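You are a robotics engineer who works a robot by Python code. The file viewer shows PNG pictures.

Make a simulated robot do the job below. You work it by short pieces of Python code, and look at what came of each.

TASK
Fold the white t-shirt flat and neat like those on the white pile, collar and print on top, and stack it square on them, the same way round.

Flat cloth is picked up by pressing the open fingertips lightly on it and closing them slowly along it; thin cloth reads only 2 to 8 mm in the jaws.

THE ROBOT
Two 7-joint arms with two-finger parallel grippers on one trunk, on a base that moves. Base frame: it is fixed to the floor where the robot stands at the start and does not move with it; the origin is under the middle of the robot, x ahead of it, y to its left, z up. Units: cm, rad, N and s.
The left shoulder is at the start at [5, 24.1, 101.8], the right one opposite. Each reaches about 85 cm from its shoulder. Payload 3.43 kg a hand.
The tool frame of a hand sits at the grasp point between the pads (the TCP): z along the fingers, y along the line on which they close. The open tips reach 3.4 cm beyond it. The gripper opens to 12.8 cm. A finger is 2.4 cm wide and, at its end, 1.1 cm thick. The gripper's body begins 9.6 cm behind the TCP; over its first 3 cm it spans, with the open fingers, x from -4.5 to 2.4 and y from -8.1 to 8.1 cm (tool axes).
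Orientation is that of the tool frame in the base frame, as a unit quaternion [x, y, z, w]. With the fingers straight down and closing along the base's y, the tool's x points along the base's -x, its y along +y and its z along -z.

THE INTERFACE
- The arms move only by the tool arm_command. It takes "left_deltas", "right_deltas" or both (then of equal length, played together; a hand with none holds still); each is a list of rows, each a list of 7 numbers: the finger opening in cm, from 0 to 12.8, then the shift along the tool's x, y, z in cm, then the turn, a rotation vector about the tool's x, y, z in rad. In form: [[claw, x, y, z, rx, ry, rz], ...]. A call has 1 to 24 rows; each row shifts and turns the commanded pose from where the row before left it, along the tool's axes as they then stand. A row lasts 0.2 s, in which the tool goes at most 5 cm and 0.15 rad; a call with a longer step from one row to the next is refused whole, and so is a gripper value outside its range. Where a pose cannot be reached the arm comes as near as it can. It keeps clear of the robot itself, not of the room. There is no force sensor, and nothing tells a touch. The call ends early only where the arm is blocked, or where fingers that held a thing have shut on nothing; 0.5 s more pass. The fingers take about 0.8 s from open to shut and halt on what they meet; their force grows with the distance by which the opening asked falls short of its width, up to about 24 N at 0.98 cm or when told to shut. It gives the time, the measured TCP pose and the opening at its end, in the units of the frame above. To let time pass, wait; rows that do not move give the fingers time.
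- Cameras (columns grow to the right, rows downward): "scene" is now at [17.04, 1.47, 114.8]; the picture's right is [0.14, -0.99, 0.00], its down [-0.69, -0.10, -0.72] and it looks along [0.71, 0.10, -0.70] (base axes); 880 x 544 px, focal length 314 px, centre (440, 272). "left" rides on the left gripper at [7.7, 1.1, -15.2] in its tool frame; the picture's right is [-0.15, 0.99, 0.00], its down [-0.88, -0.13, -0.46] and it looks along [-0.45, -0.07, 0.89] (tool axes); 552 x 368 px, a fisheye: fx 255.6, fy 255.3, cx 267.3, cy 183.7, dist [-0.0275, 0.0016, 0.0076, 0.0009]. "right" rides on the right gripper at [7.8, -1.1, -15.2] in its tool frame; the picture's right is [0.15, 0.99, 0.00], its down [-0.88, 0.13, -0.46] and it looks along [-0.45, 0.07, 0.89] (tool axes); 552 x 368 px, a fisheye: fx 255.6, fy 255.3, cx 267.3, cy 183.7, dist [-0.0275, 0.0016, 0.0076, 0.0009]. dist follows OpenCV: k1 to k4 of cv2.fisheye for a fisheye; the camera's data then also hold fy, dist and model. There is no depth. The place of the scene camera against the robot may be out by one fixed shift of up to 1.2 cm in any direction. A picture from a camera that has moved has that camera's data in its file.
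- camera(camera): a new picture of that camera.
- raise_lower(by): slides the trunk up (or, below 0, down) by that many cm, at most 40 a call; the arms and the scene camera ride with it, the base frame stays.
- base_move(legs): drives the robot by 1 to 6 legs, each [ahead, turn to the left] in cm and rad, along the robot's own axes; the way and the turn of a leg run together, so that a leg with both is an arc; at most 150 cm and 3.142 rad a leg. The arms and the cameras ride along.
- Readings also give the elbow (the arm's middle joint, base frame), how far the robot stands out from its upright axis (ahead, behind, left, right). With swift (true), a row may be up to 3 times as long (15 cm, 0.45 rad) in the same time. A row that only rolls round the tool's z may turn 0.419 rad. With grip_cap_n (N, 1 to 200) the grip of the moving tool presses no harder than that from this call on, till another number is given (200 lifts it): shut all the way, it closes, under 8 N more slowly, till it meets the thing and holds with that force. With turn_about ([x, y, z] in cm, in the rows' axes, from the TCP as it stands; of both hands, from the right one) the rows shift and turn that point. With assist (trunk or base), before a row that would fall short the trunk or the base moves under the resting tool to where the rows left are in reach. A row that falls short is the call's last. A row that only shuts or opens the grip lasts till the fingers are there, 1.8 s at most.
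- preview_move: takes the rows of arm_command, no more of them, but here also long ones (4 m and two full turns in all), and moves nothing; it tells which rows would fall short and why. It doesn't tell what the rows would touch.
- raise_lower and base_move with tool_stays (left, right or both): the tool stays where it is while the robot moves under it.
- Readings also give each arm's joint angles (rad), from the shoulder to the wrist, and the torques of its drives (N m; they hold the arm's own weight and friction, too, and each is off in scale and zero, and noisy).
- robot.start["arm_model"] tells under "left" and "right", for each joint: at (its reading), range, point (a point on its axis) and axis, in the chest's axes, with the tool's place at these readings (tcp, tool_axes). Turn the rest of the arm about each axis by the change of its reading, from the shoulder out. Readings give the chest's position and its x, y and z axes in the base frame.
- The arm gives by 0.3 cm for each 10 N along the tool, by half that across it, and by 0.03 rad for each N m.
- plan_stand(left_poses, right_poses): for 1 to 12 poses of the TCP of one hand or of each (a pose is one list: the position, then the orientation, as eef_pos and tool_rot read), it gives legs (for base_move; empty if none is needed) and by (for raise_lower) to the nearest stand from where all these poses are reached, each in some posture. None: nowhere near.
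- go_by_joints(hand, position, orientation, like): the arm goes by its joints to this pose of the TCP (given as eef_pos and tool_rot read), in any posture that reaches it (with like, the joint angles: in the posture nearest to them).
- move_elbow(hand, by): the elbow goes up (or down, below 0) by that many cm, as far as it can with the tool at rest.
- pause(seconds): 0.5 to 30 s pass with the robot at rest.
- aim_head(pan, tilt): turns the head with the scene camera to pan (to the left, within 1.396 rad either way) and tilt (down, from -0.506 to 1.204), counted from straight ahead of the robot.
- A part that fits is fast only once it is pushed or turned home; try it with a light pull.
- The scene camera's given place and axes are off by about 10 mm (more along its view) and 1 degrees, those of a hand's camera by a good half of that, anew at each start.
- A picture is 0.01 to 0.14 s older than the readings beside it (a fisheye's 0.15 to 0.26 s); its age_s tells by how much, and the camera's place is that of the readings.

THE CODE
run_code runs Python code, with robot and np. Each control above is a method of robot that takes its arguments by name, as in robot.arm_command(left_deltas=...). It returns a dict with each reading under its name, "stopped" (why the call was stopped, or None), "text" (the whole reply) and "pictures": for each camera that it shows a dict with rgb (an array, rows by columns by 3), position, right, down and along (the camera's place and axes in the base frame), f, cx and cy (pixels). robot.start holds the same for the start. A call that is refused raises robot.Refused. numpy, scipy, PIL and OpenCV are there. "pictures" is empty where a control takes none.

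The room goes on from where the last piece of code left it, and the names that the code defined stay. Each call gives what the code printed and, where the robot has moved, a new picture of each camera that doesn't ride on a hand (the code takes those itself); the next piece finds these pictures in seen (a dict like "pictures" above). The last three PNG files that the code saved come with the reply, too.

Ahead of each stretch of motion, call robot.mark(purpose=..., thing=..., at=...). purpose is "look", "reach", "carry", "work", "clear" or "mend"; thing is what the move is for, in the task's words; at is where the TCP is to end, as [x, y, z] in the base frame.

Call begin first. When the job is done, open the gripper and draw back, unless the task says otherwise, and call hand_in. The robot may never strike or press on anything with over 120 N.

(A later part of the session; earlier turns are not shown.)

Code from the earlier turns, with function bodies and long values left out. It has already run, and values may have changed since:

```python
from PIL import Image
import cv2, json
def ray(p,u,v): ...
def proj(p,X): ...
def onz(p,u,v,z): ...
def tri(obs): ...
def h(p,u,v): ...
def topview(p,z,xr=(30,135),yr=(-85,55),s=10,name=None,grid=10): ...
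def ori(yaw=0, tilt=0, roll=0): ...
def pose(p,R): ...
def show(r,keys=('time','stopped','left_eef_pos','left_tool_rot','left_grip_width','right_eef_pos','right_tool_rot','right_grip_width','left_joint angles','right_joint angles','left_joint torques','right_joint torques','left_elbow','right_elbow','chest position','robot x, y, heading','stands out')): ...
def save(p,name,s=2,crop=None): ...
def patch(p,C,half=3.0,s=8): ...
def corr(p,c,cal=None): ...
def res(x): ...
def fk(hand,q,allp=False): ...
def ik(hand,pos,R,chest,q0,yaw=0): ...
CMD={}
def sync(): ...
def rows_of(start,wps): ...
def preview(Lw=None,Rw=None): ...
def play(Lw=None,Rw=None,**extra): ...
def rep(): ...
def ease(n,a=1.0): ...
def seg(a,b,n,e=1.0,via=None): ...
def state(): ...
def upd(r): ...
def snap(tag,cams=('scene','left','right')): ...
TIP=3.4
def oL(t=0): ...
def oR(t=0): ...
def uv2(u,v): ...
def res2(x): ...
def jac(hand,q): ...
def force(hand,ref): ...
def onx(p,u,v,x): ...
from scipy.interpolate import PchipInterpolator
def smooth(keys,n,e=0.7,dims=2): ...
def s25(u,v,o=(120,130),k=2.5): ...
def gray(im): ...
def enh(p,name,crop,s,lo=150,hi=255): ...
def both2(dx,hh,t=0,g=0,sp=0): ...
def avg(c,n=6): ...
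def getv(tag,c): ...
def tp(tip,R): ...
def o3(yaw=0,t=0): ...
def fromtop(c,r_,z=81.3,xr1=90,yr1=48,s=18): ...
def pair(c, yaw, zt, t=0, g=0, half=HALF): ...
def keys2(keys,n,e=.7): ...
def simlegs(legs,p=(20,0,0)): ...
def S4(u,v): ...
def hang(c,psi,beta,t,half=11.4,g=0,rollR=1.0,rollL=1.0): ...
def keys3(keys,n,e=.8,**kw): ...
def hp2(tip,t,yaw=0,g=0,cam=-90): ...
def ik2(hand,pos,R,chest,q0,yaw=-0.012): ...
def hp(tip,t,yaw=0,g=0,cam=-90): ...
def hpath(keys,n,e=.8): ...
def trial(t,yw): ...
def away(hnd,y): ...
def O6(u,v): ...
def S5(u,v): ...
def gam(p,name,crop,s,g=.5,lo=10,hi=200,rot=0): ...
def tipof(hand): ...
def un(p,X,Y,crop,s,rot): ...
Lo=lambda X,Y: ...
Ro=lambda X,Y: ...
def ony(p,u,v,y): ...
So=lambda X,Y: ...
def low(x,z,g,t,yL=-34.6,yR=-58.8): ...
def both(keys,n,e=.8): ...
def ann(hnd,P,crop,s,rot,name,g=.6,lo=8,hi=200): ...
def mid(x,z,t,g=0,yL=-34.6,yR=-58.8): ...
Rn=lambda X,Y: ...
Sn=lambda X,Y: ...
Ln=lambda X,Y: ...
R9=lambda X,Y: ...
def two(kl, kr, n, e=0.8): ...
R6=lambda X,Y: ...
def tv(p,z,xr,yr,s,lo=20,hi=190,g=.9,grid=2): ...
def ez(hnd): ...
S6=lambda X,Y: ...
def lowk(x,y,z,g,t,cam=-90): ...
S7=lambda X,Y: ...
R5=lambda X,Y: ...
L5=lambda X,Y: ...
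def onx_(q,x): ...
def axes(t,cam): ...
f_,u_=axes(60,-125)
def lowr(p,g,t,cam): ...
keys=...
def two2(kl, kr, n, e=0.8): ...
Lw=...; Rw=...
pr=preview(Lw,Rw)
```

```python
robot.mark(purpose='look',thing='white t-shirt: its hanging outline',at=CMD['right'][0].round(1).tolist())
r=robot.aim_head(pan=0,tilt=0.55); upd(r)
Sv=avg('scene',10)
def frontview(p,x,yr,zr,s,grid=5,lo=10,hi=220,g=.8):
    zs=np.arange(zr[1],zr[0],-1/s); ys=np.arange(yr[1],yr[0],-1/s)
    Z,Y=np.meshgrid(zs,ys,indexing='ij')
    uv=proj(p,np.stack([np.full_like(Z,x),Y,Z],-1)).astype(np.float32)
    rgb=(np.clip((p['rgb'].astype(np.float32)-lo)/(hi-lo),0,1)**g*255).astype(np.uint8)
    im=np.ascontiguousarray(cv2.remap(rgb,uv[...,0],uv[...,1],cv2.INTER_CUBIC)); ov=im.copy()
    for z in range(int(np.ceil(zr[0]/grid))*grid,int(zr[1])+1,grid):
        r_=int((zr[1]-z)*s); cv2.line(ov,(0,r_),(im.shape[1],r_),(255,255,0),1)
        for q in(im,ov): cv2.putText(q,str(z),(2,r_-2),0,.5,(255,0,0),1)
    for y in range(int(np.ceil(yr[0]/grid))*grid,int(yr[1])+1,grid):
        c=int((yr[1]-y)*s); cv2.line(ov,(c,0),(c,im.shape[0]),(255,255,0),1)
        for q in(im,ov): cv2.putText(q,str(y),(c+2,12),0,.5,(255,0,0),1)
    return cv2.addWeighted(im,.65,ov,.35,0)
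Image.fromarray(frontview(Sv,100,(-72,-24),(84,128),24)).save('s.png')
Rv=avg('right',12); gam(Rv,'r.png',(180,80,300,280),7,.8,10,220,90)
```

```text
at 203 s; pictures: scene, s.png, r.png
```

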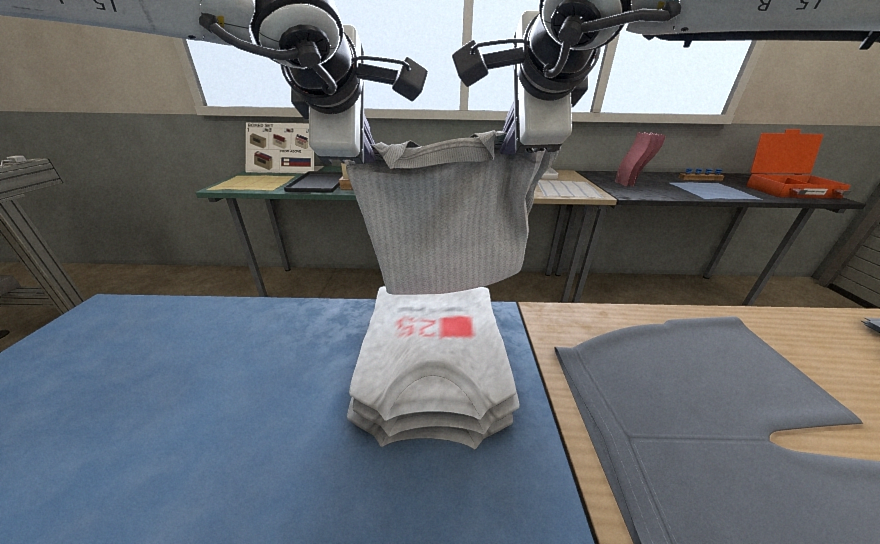

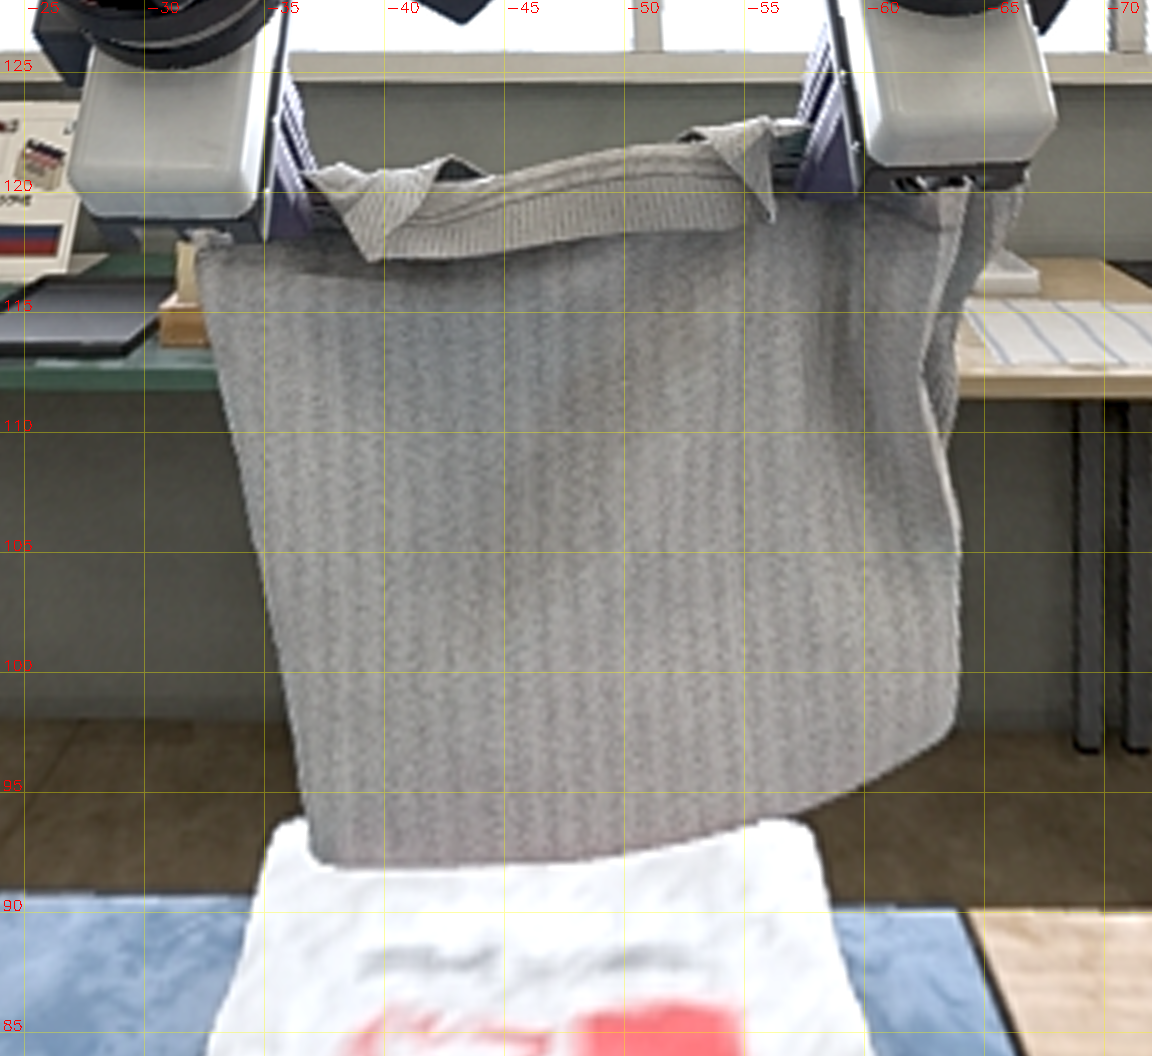

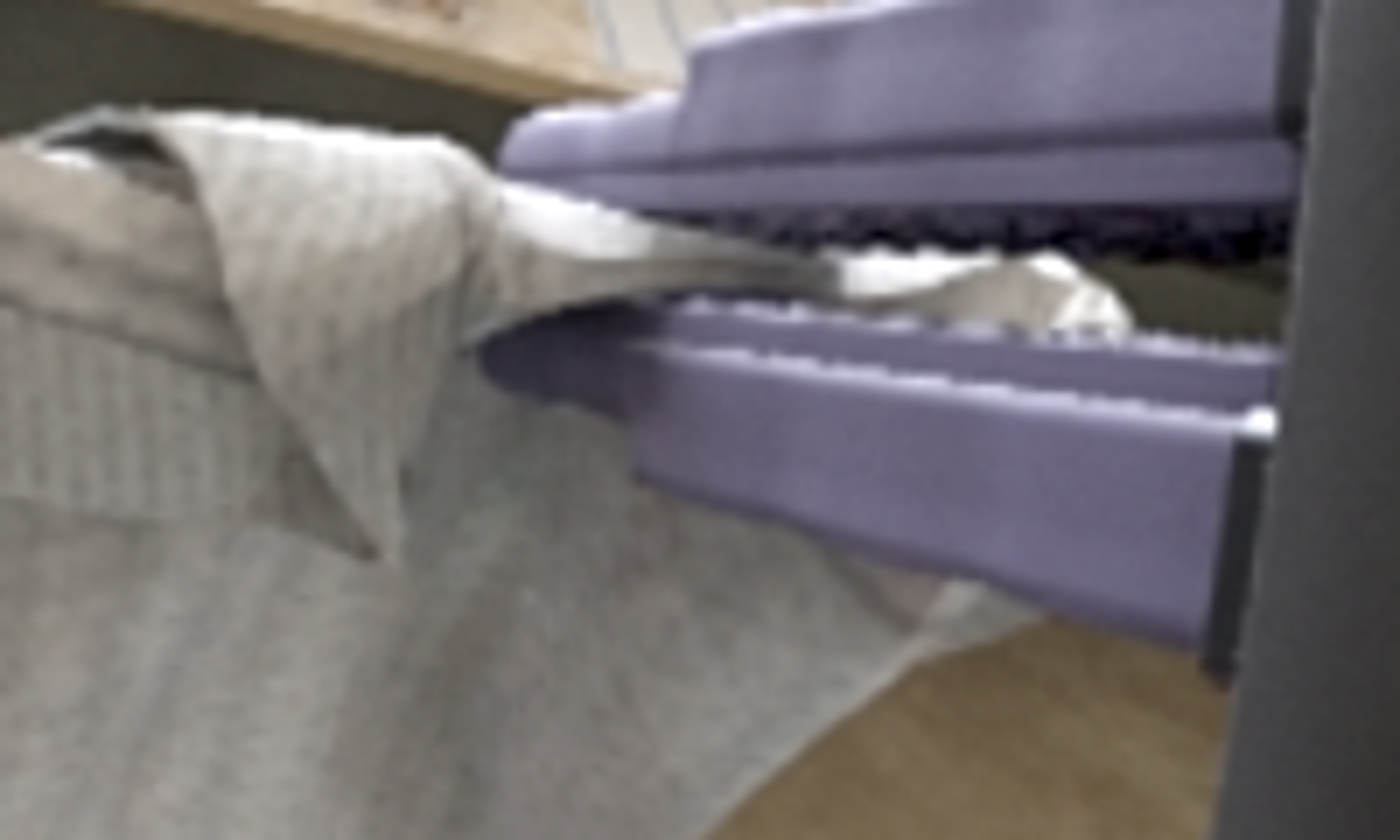

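```python
Sv=avg('scene',24)
gam(Sv,'s.png',(470,115,580,290),7,1,40,190)
gam(Sv,'l.png',(325,115,435,290),7,1,40,190)
```

```text
at 203 s; pictures: s.png, l.png
```

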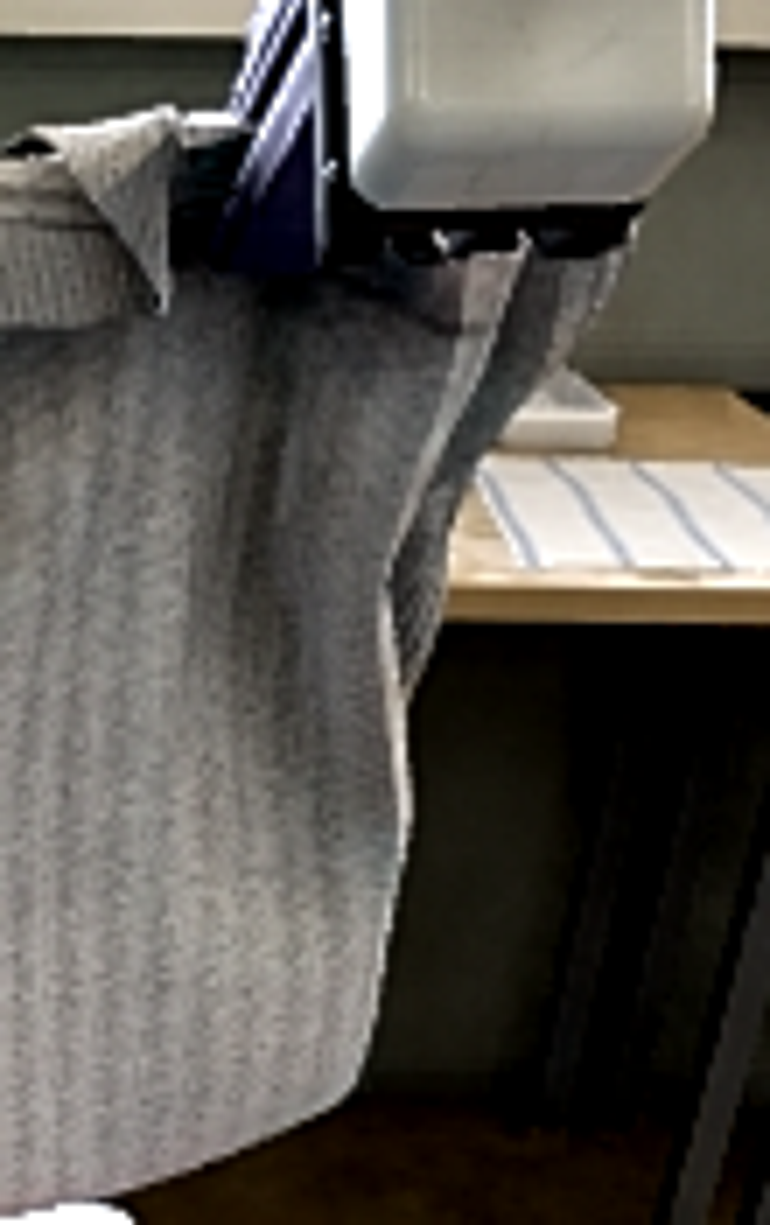

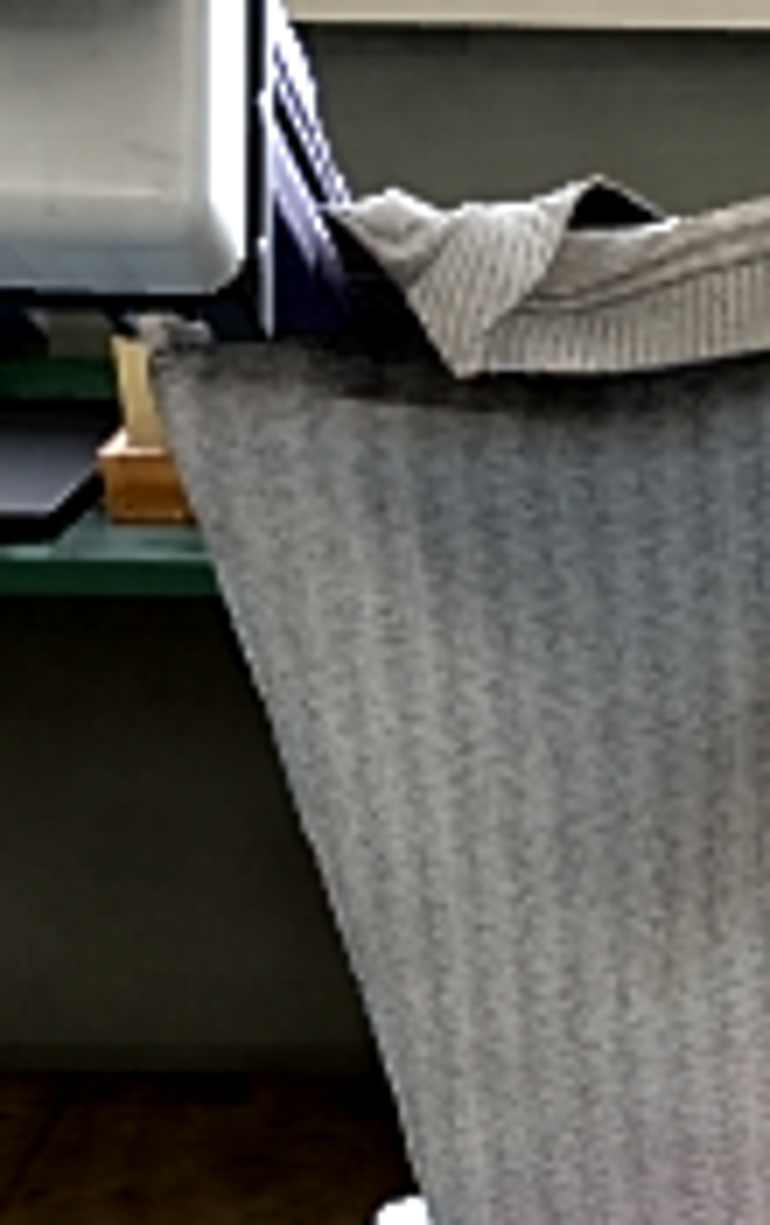

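```python
Lw,Rw=two2([(99,-36,119.5,58,0,-270),(99,-37,120,60,0,-255)],[(99,-58,121,58,0,-88),(99,-56.6,130,60,0,-68)],4)
def sh(w,dz,dy=0): return (w[0]+np.array([0,dy,dz]),w[1],w[2])
l,r_=Lw[-1],Rw[-1]
seq=[(4.5,-1.5),(0,0),(4.5,-1.5),(0,0)]
Lw+=[sh(l,*q) for q in seq]; Rw+=[sh(r_,*q) for q in seq]
pr=preview(Lw,Rw)
if 'every row is in reach' in pr['text']:
    robot.mark(purpose='mend',thing='white t-shirt: shake the sleeve into the fold',at=Rw[-1][0].round(1).tolist())
    r=play(Lw,Rw); rep(); V=snap('G2')
    Sv=avg('scene',12); Rv=avg('right',8)
    Image.fromarray(frontview(Sv,100,(-76,-26),(86,134),22)).save('s.png')
    gam(Rv,'r.png',(130,0,330,280),5,.8,10,220,90)
```

```text
every row is in reach
left pos [ 96.38 -37.01 121.49] err [ 0.32 -0.01 -0.21] roterr(deg) [ 0.21  0.51 -0.1 ] grip 0.62
   q [2.316, 0.325, -2.082, 1.417, -1.81, 0.956, -0.059] tau [15.5, 1.84, 3.85, -4.19, -0.82, -0.26, 0.04] elbow [56.0, -14.6, 134.3]
right pos [ 96.33 -56.49 131.57] err [ 0.27  0.11 -0.13] roterr(deg) [-0.07  0.16 -0.12] grip 0.64
   q [2.314, 0.244, -1.864, 1.11, -1.681, 1.112, -1.03] tau [13.03, 0.42, 5.41, -4.03, -0.8, -0.62, -0.16] elbow [55.3, -76.7, 135.0]
t 206.2 chest [27.89, -46.54, 114.69]
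at 207 s; pictures: scene, s.png, r.png
```

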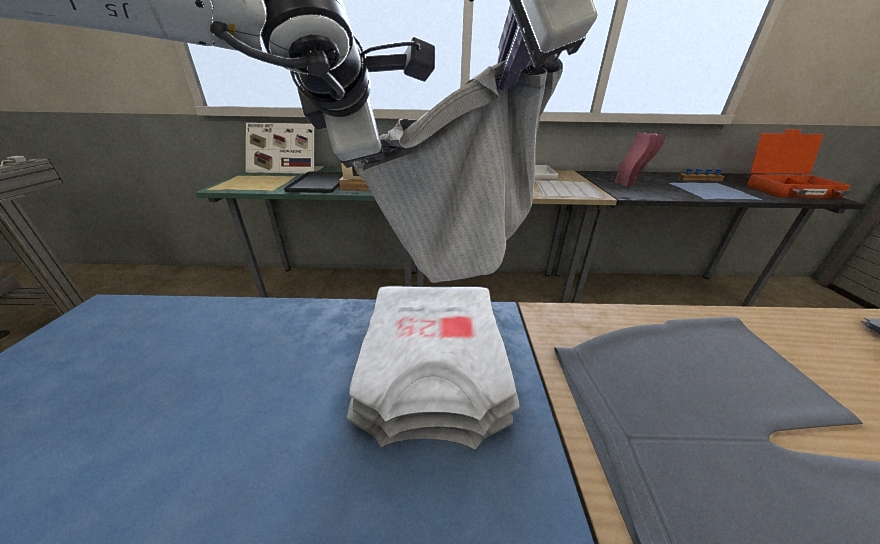

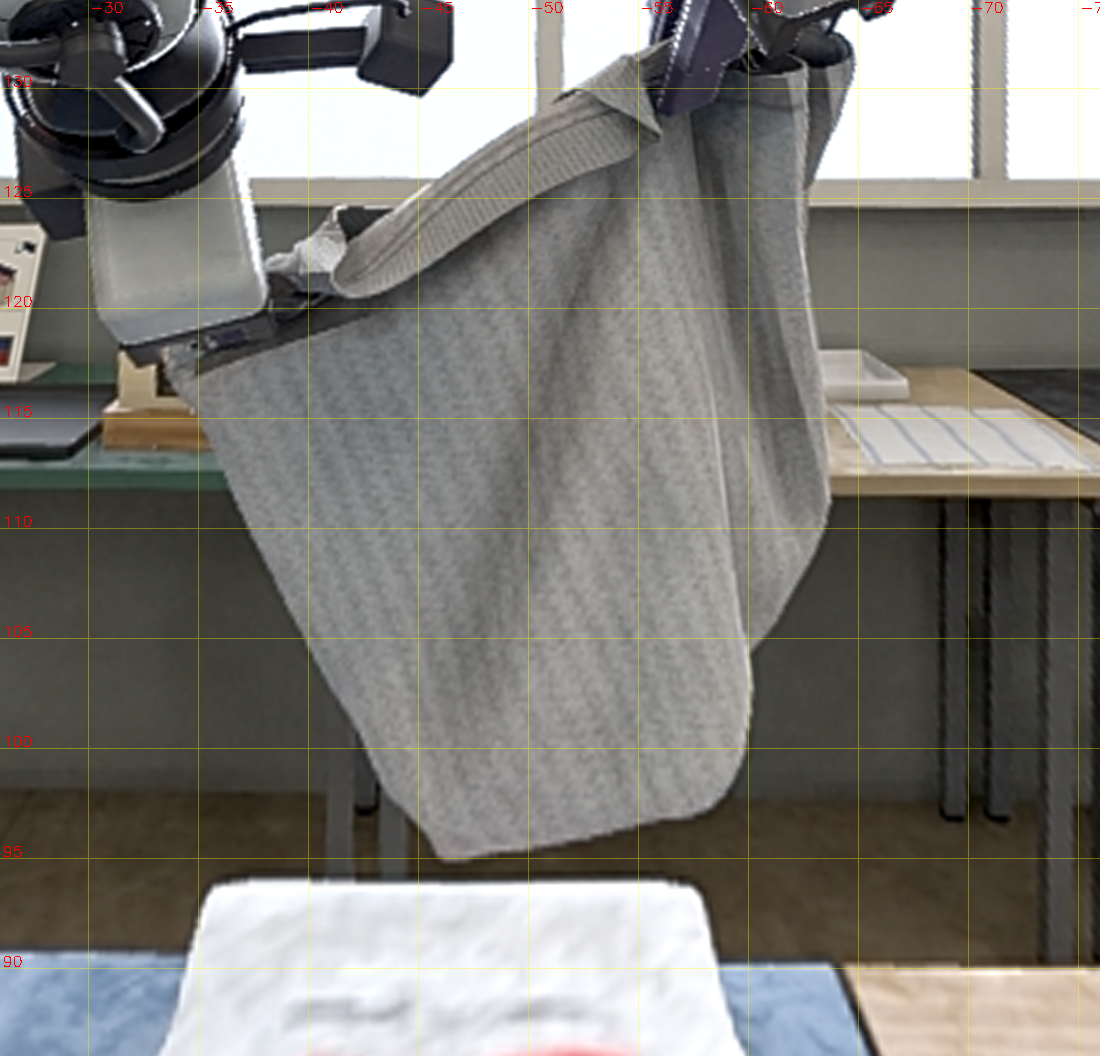

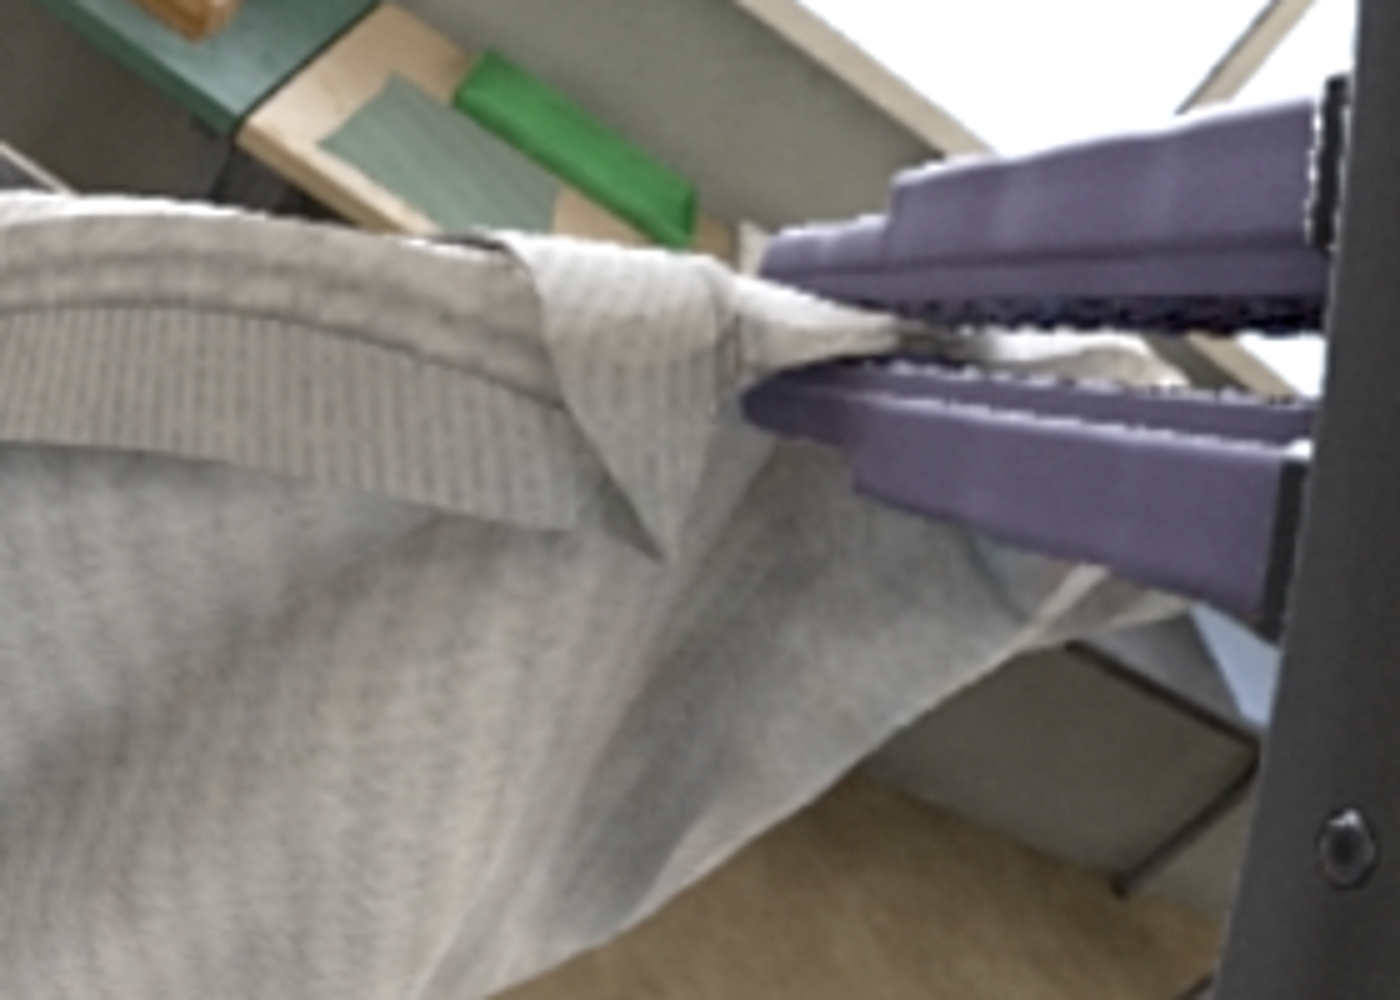

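```python
Lw,Rw=two2([(99,-37,120,60,0,-255),(100,-35.2,121.5,58,0,-270)],[(99,-56.6,130,60,0,-68),(100,-57.3,117.8,58,0,-92)],5)
pr=preview(Lw,Rw)
if 'every row is in reach' in pr['text']:
    robot.mark(purpose='mend',thing='white t-shirt: hang it level',at=Rw[-1][0].round(1).tolist())
    r=play(Lw,Rw); rep(); V=snap('G3')
    Sv=avg('scene',12); Rv=avg('right',8); Lv=avg('left',8)
    Image.fromarray(frontview(Sv,101,(-72,-24),(84,128),24)).save('s.png')
    Image.fromarray(np.hstack([np.rot90(Lv['rgb'],-1),np.rot90(Rv['rgb'],1)])).resize((1472,1104),Image.LANCZOS).save('l.png')
```

```text
every row is in reach
left pos [ 97.24 -35.38 123.22] err [ 0.12 -0.18 -0.08] roterr(deg) [0.09 0.41 0.33] grip 0.62
   q [2.32, 0.33, -2.068, 1.321, -1.705, 0.97, -0.463] tau [15.51, 0.39, 4.56, -4.8, -0.72, -0.43, -0.08] elbow [55.9, -14.5, 134.3]
right pos [ 97.16 -57.2  119.6 ] err [ 0.04  0.1  -0.  ] roterr(deg) [-0.34  0.3  -0.04] grip 0.64
   q [2.197, 0.332, -1.967, 1.363, -1.862, 1.002, -0.36] tau [13.54, 0.72, 5.93, -4.11, -0.66, -0.3, -0.12] elbow [57.1, -79.4, 131.6]
t 209.1 chest [27.86, -46.55, 114.67]
at 210 s; pictures: scene, s.png, l.png
```

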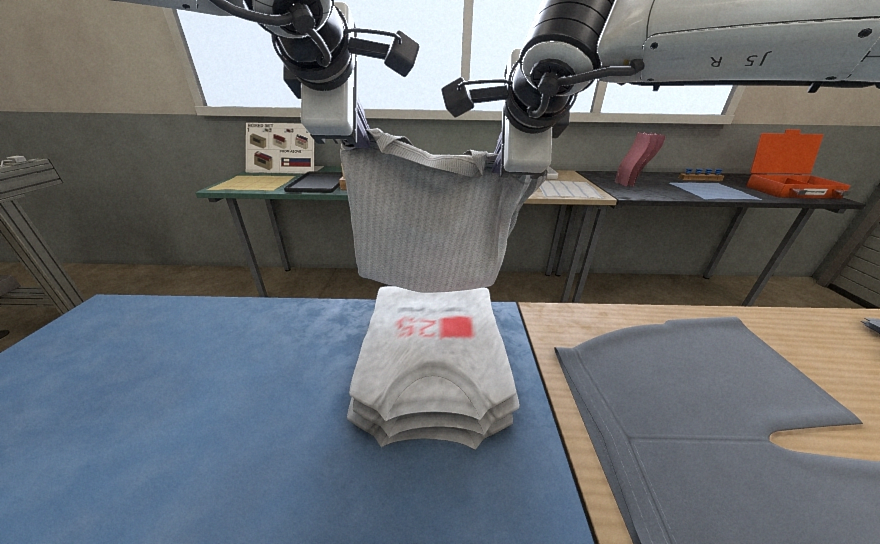

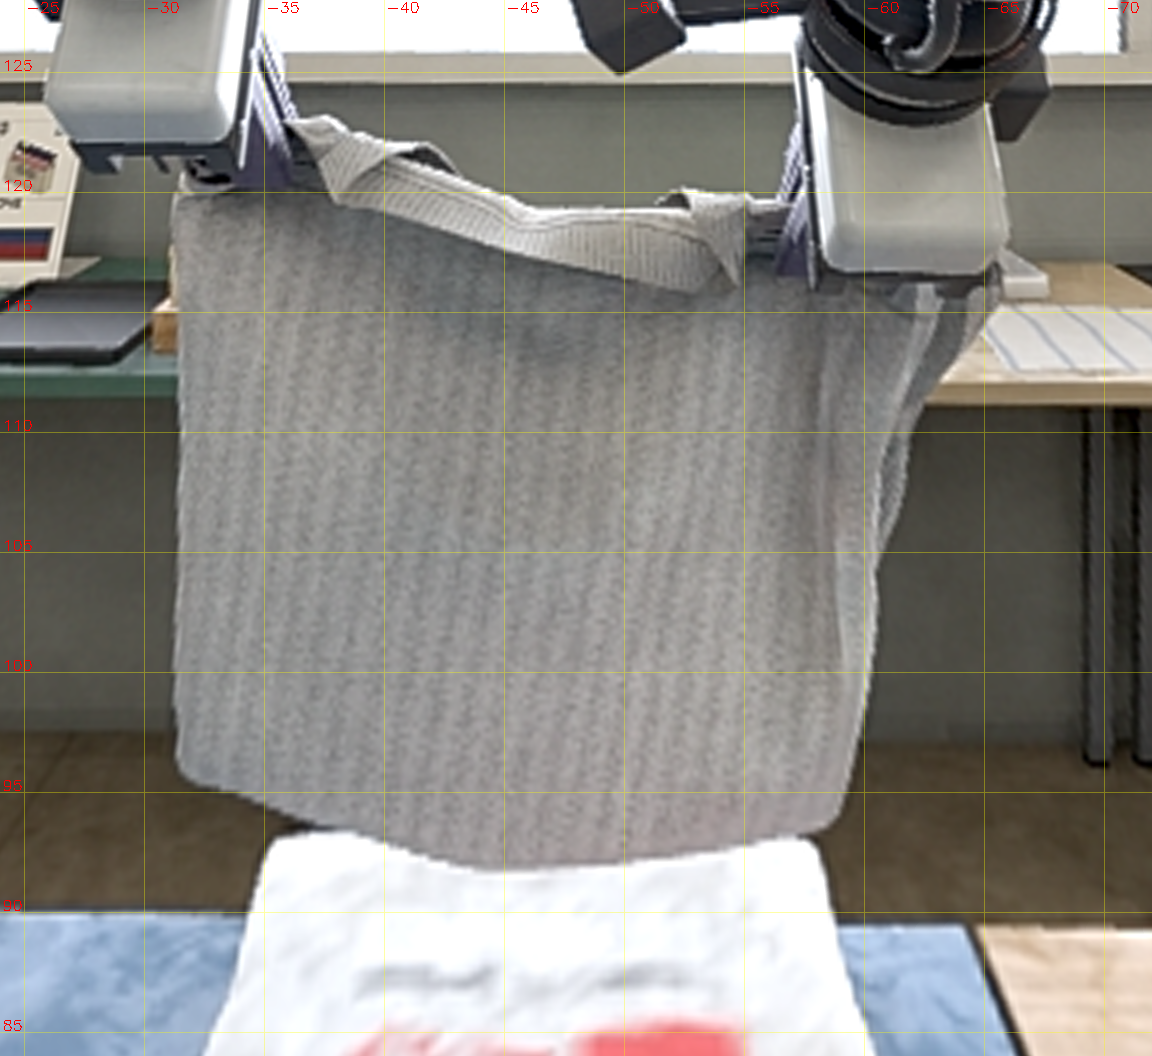

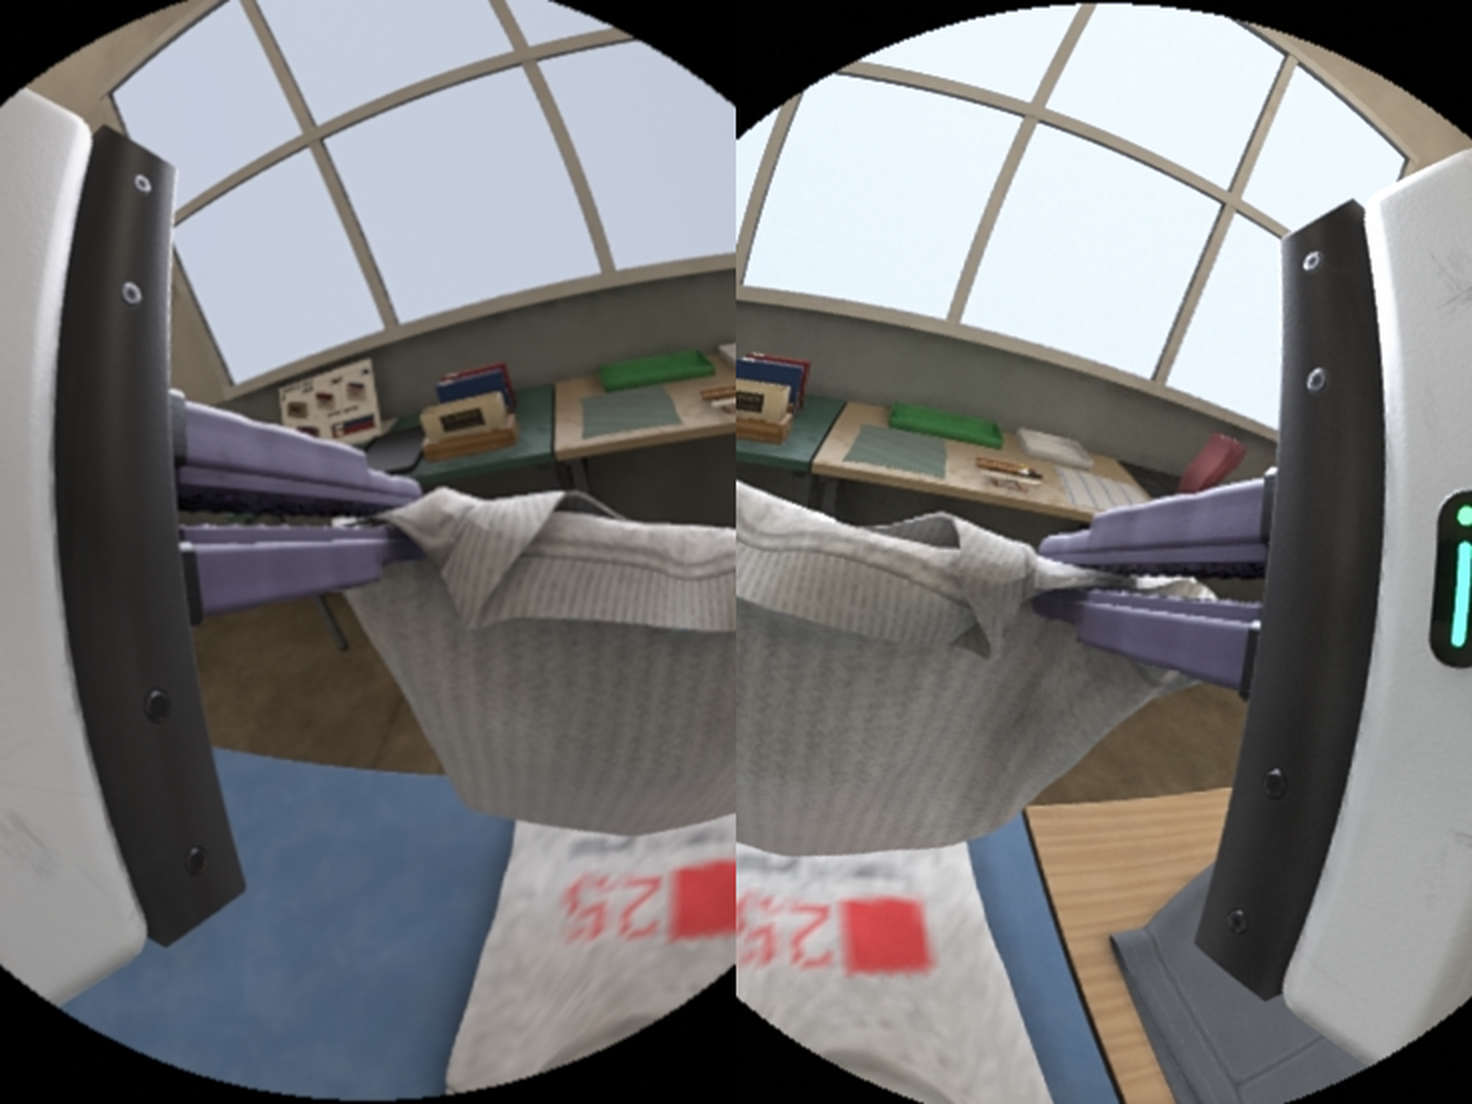

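```python
Lm=lambda X,Y:un(Lv,X,Y,(0,0,552,368),2,-90); Rm=lambda X,Y:un(Rv,X-736,Y,(0,0,552,368),2,90)
def F(y,z,x=101): 
    q=proj(Sv,np.array([x,y,z])); return (Sv,q[0],q[1])
for n,a in [('bl',[F(-31.5,95.9),Lm(467,803)]),('bm',[F(-45,91.7),Lm(635,833)]),('br',[F(-58.5,93.6),Rm(995,830)]),('hem tr',[F(-62.5,115.3),Rm(1160,682)]),('wing',[F(-65.5,116.5),Rm(1215,598)]),('tipL',[F(-38,119.5),Lm(470,628)]),('tipR',[F(-54.7,116.2),Rm(988,657)])]:
    X,e=tri(a); print(n,X.round(1),e)
gam(Sv,'s.png',(330,110,570,300),6,1,40,190)
```

```text
bl [102.8 -31.1  94.8] [0.07, 0.07]
bm [101.6 -44.7  91.3] [0.29, 0.29]
br [103.7 -59.9  92.1] [0.85, 0.85]
hem tr [ 96.2 -60.9 116.4] [0.29, 0.29]
wing [101.1 -65.8 116.9] [0.47, 0.47]
tipL [ 94.6 -39.  120.7] [0.01, 0.01]
tipR [ 95.7 -53.7 117.4] [0.2, 0.2]
at 210 s; pictures: s.png
```

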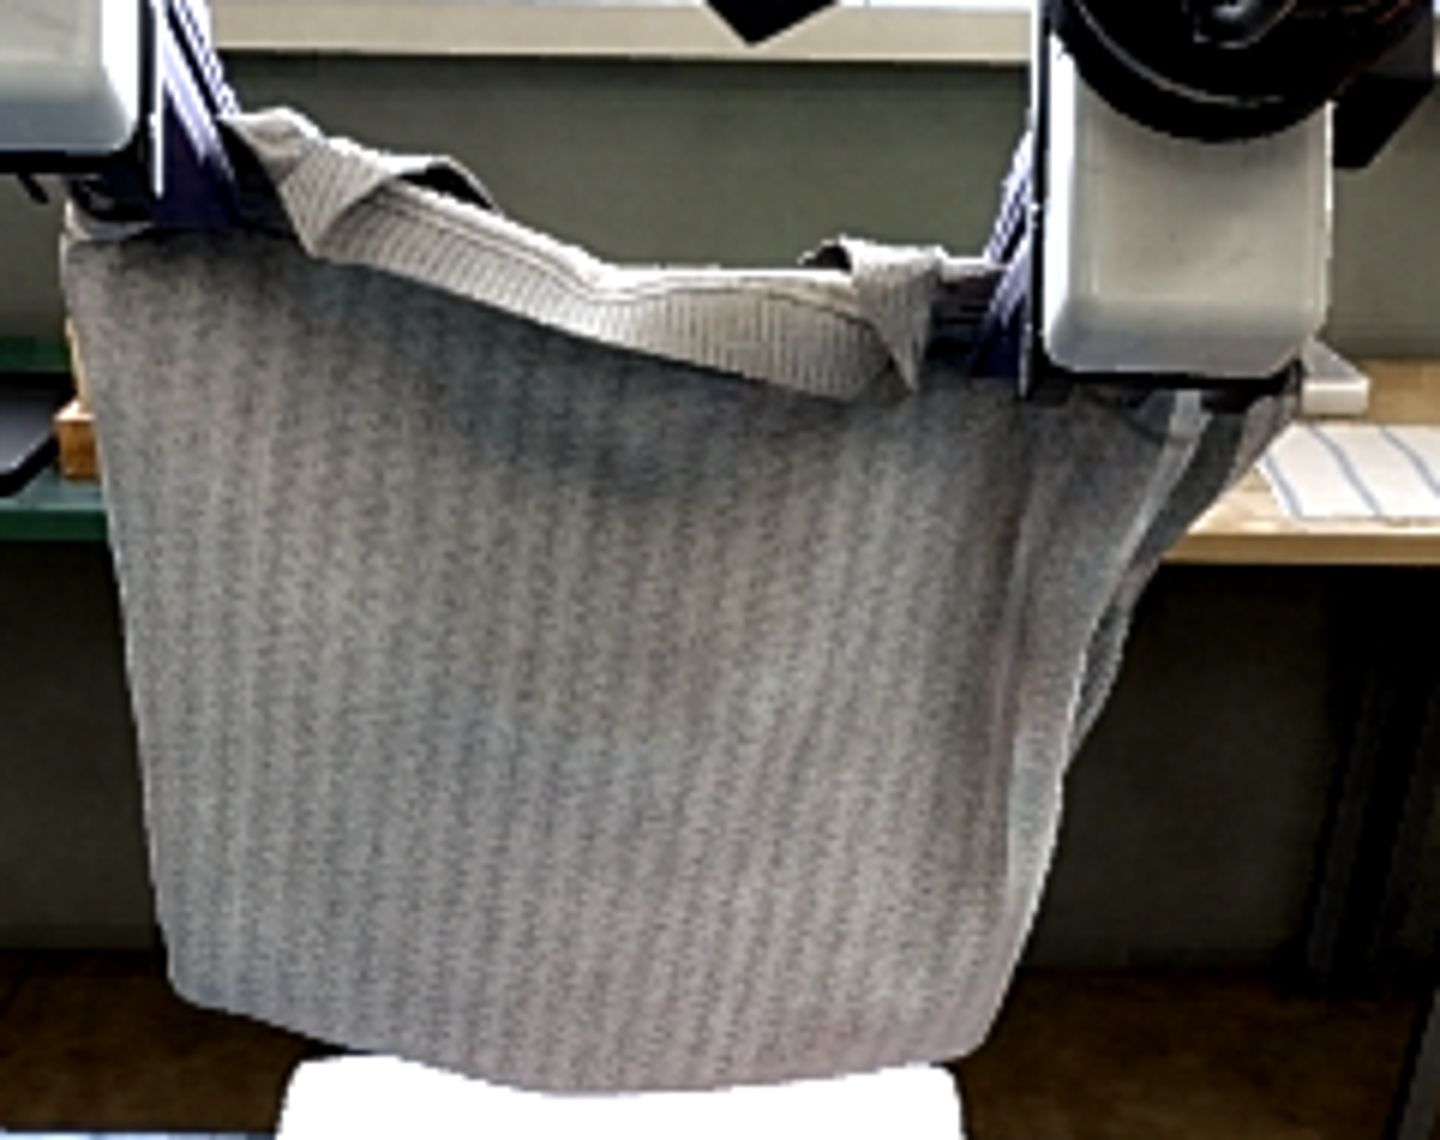

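```python
Lw,Rw=two2([(100,-35.2,121.5,58,0,-270),(105.5,-36.3,119.5,59,0,-270),(107,-36.4,116,59,0,-270),(101,-36.1,112,58,0,-270),(93,-35.6,105,58,0,-270),(85.5,-35.2,96,60,0,-270),(80.2,-34.9,88.8,63,0,-270)],
           [(100,-57.3,117.8,58,0,-92),(105.5,-58.4,115.8,59,0,-92),(107,-58.5,112.5,59,0,-92),(101.6,-58.3,109,58,0,-91),(94,-57.8,103,58,0,-90),(86.3,-57.5,95,60,0,-90),(80.4,-57.2,88.8,63,0,-90)],20)
pr=preview(Lw,Rw)
if 'every row is in reach' in pr['text']:
    robot.mark(purpose='carry',thing='white t-shirt: lay it on the white pile',at=Rw[-1][0].round(1).tolist())
    r=play(Lw,Rw); rep(); V=snap('lay4')
    Sv=avg('scene',12); Rv=avg('right',8); Lv=avg('left',8)
    gam(Sv,'s.png',(310,260,570,470),5,1.2,10,250)
    gam(Rv,'r.png',(150,0,380,260),5,.9,10,250,90)
    gam(Lv,'l.png',(120,0,350,260),5,.9,10,230,-90)
```

```text
every row is in reach
left pos [ 77.13 -34.91  90.43] err [-0.04 -0.01  0.09] roterr(deg) [ 0.38  0.36 -0.15] grip 0.53
   q [1.826, 0.375, -2.374, 2.271, -2.861, 1.511, 0.747] tau [12.42, 0.37, 3.66, 0.47, -0.77, 0.73, 0.01] elbow [62.1, -12.8, 120.8]
right pos [ 77.38 -57.26  90.4 ] err [ 0.01 -0.06  0.06] roterr(deg) [-0.15  0.    0.1 ] grip 0.64
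   q [1.768, 0.36, -2.3, 2.225, -2.869, 1.517, 0.686] tau [10.49, 0.06, 5.07, 0.41, -0.52, 0.63, -0.15] elbow [61.6, -80.7, 119.2]
t 214.6 chest [27.87, -46.54, 114.77]
at 215 s; pictures: scene, s.png, r.png, l.png
```

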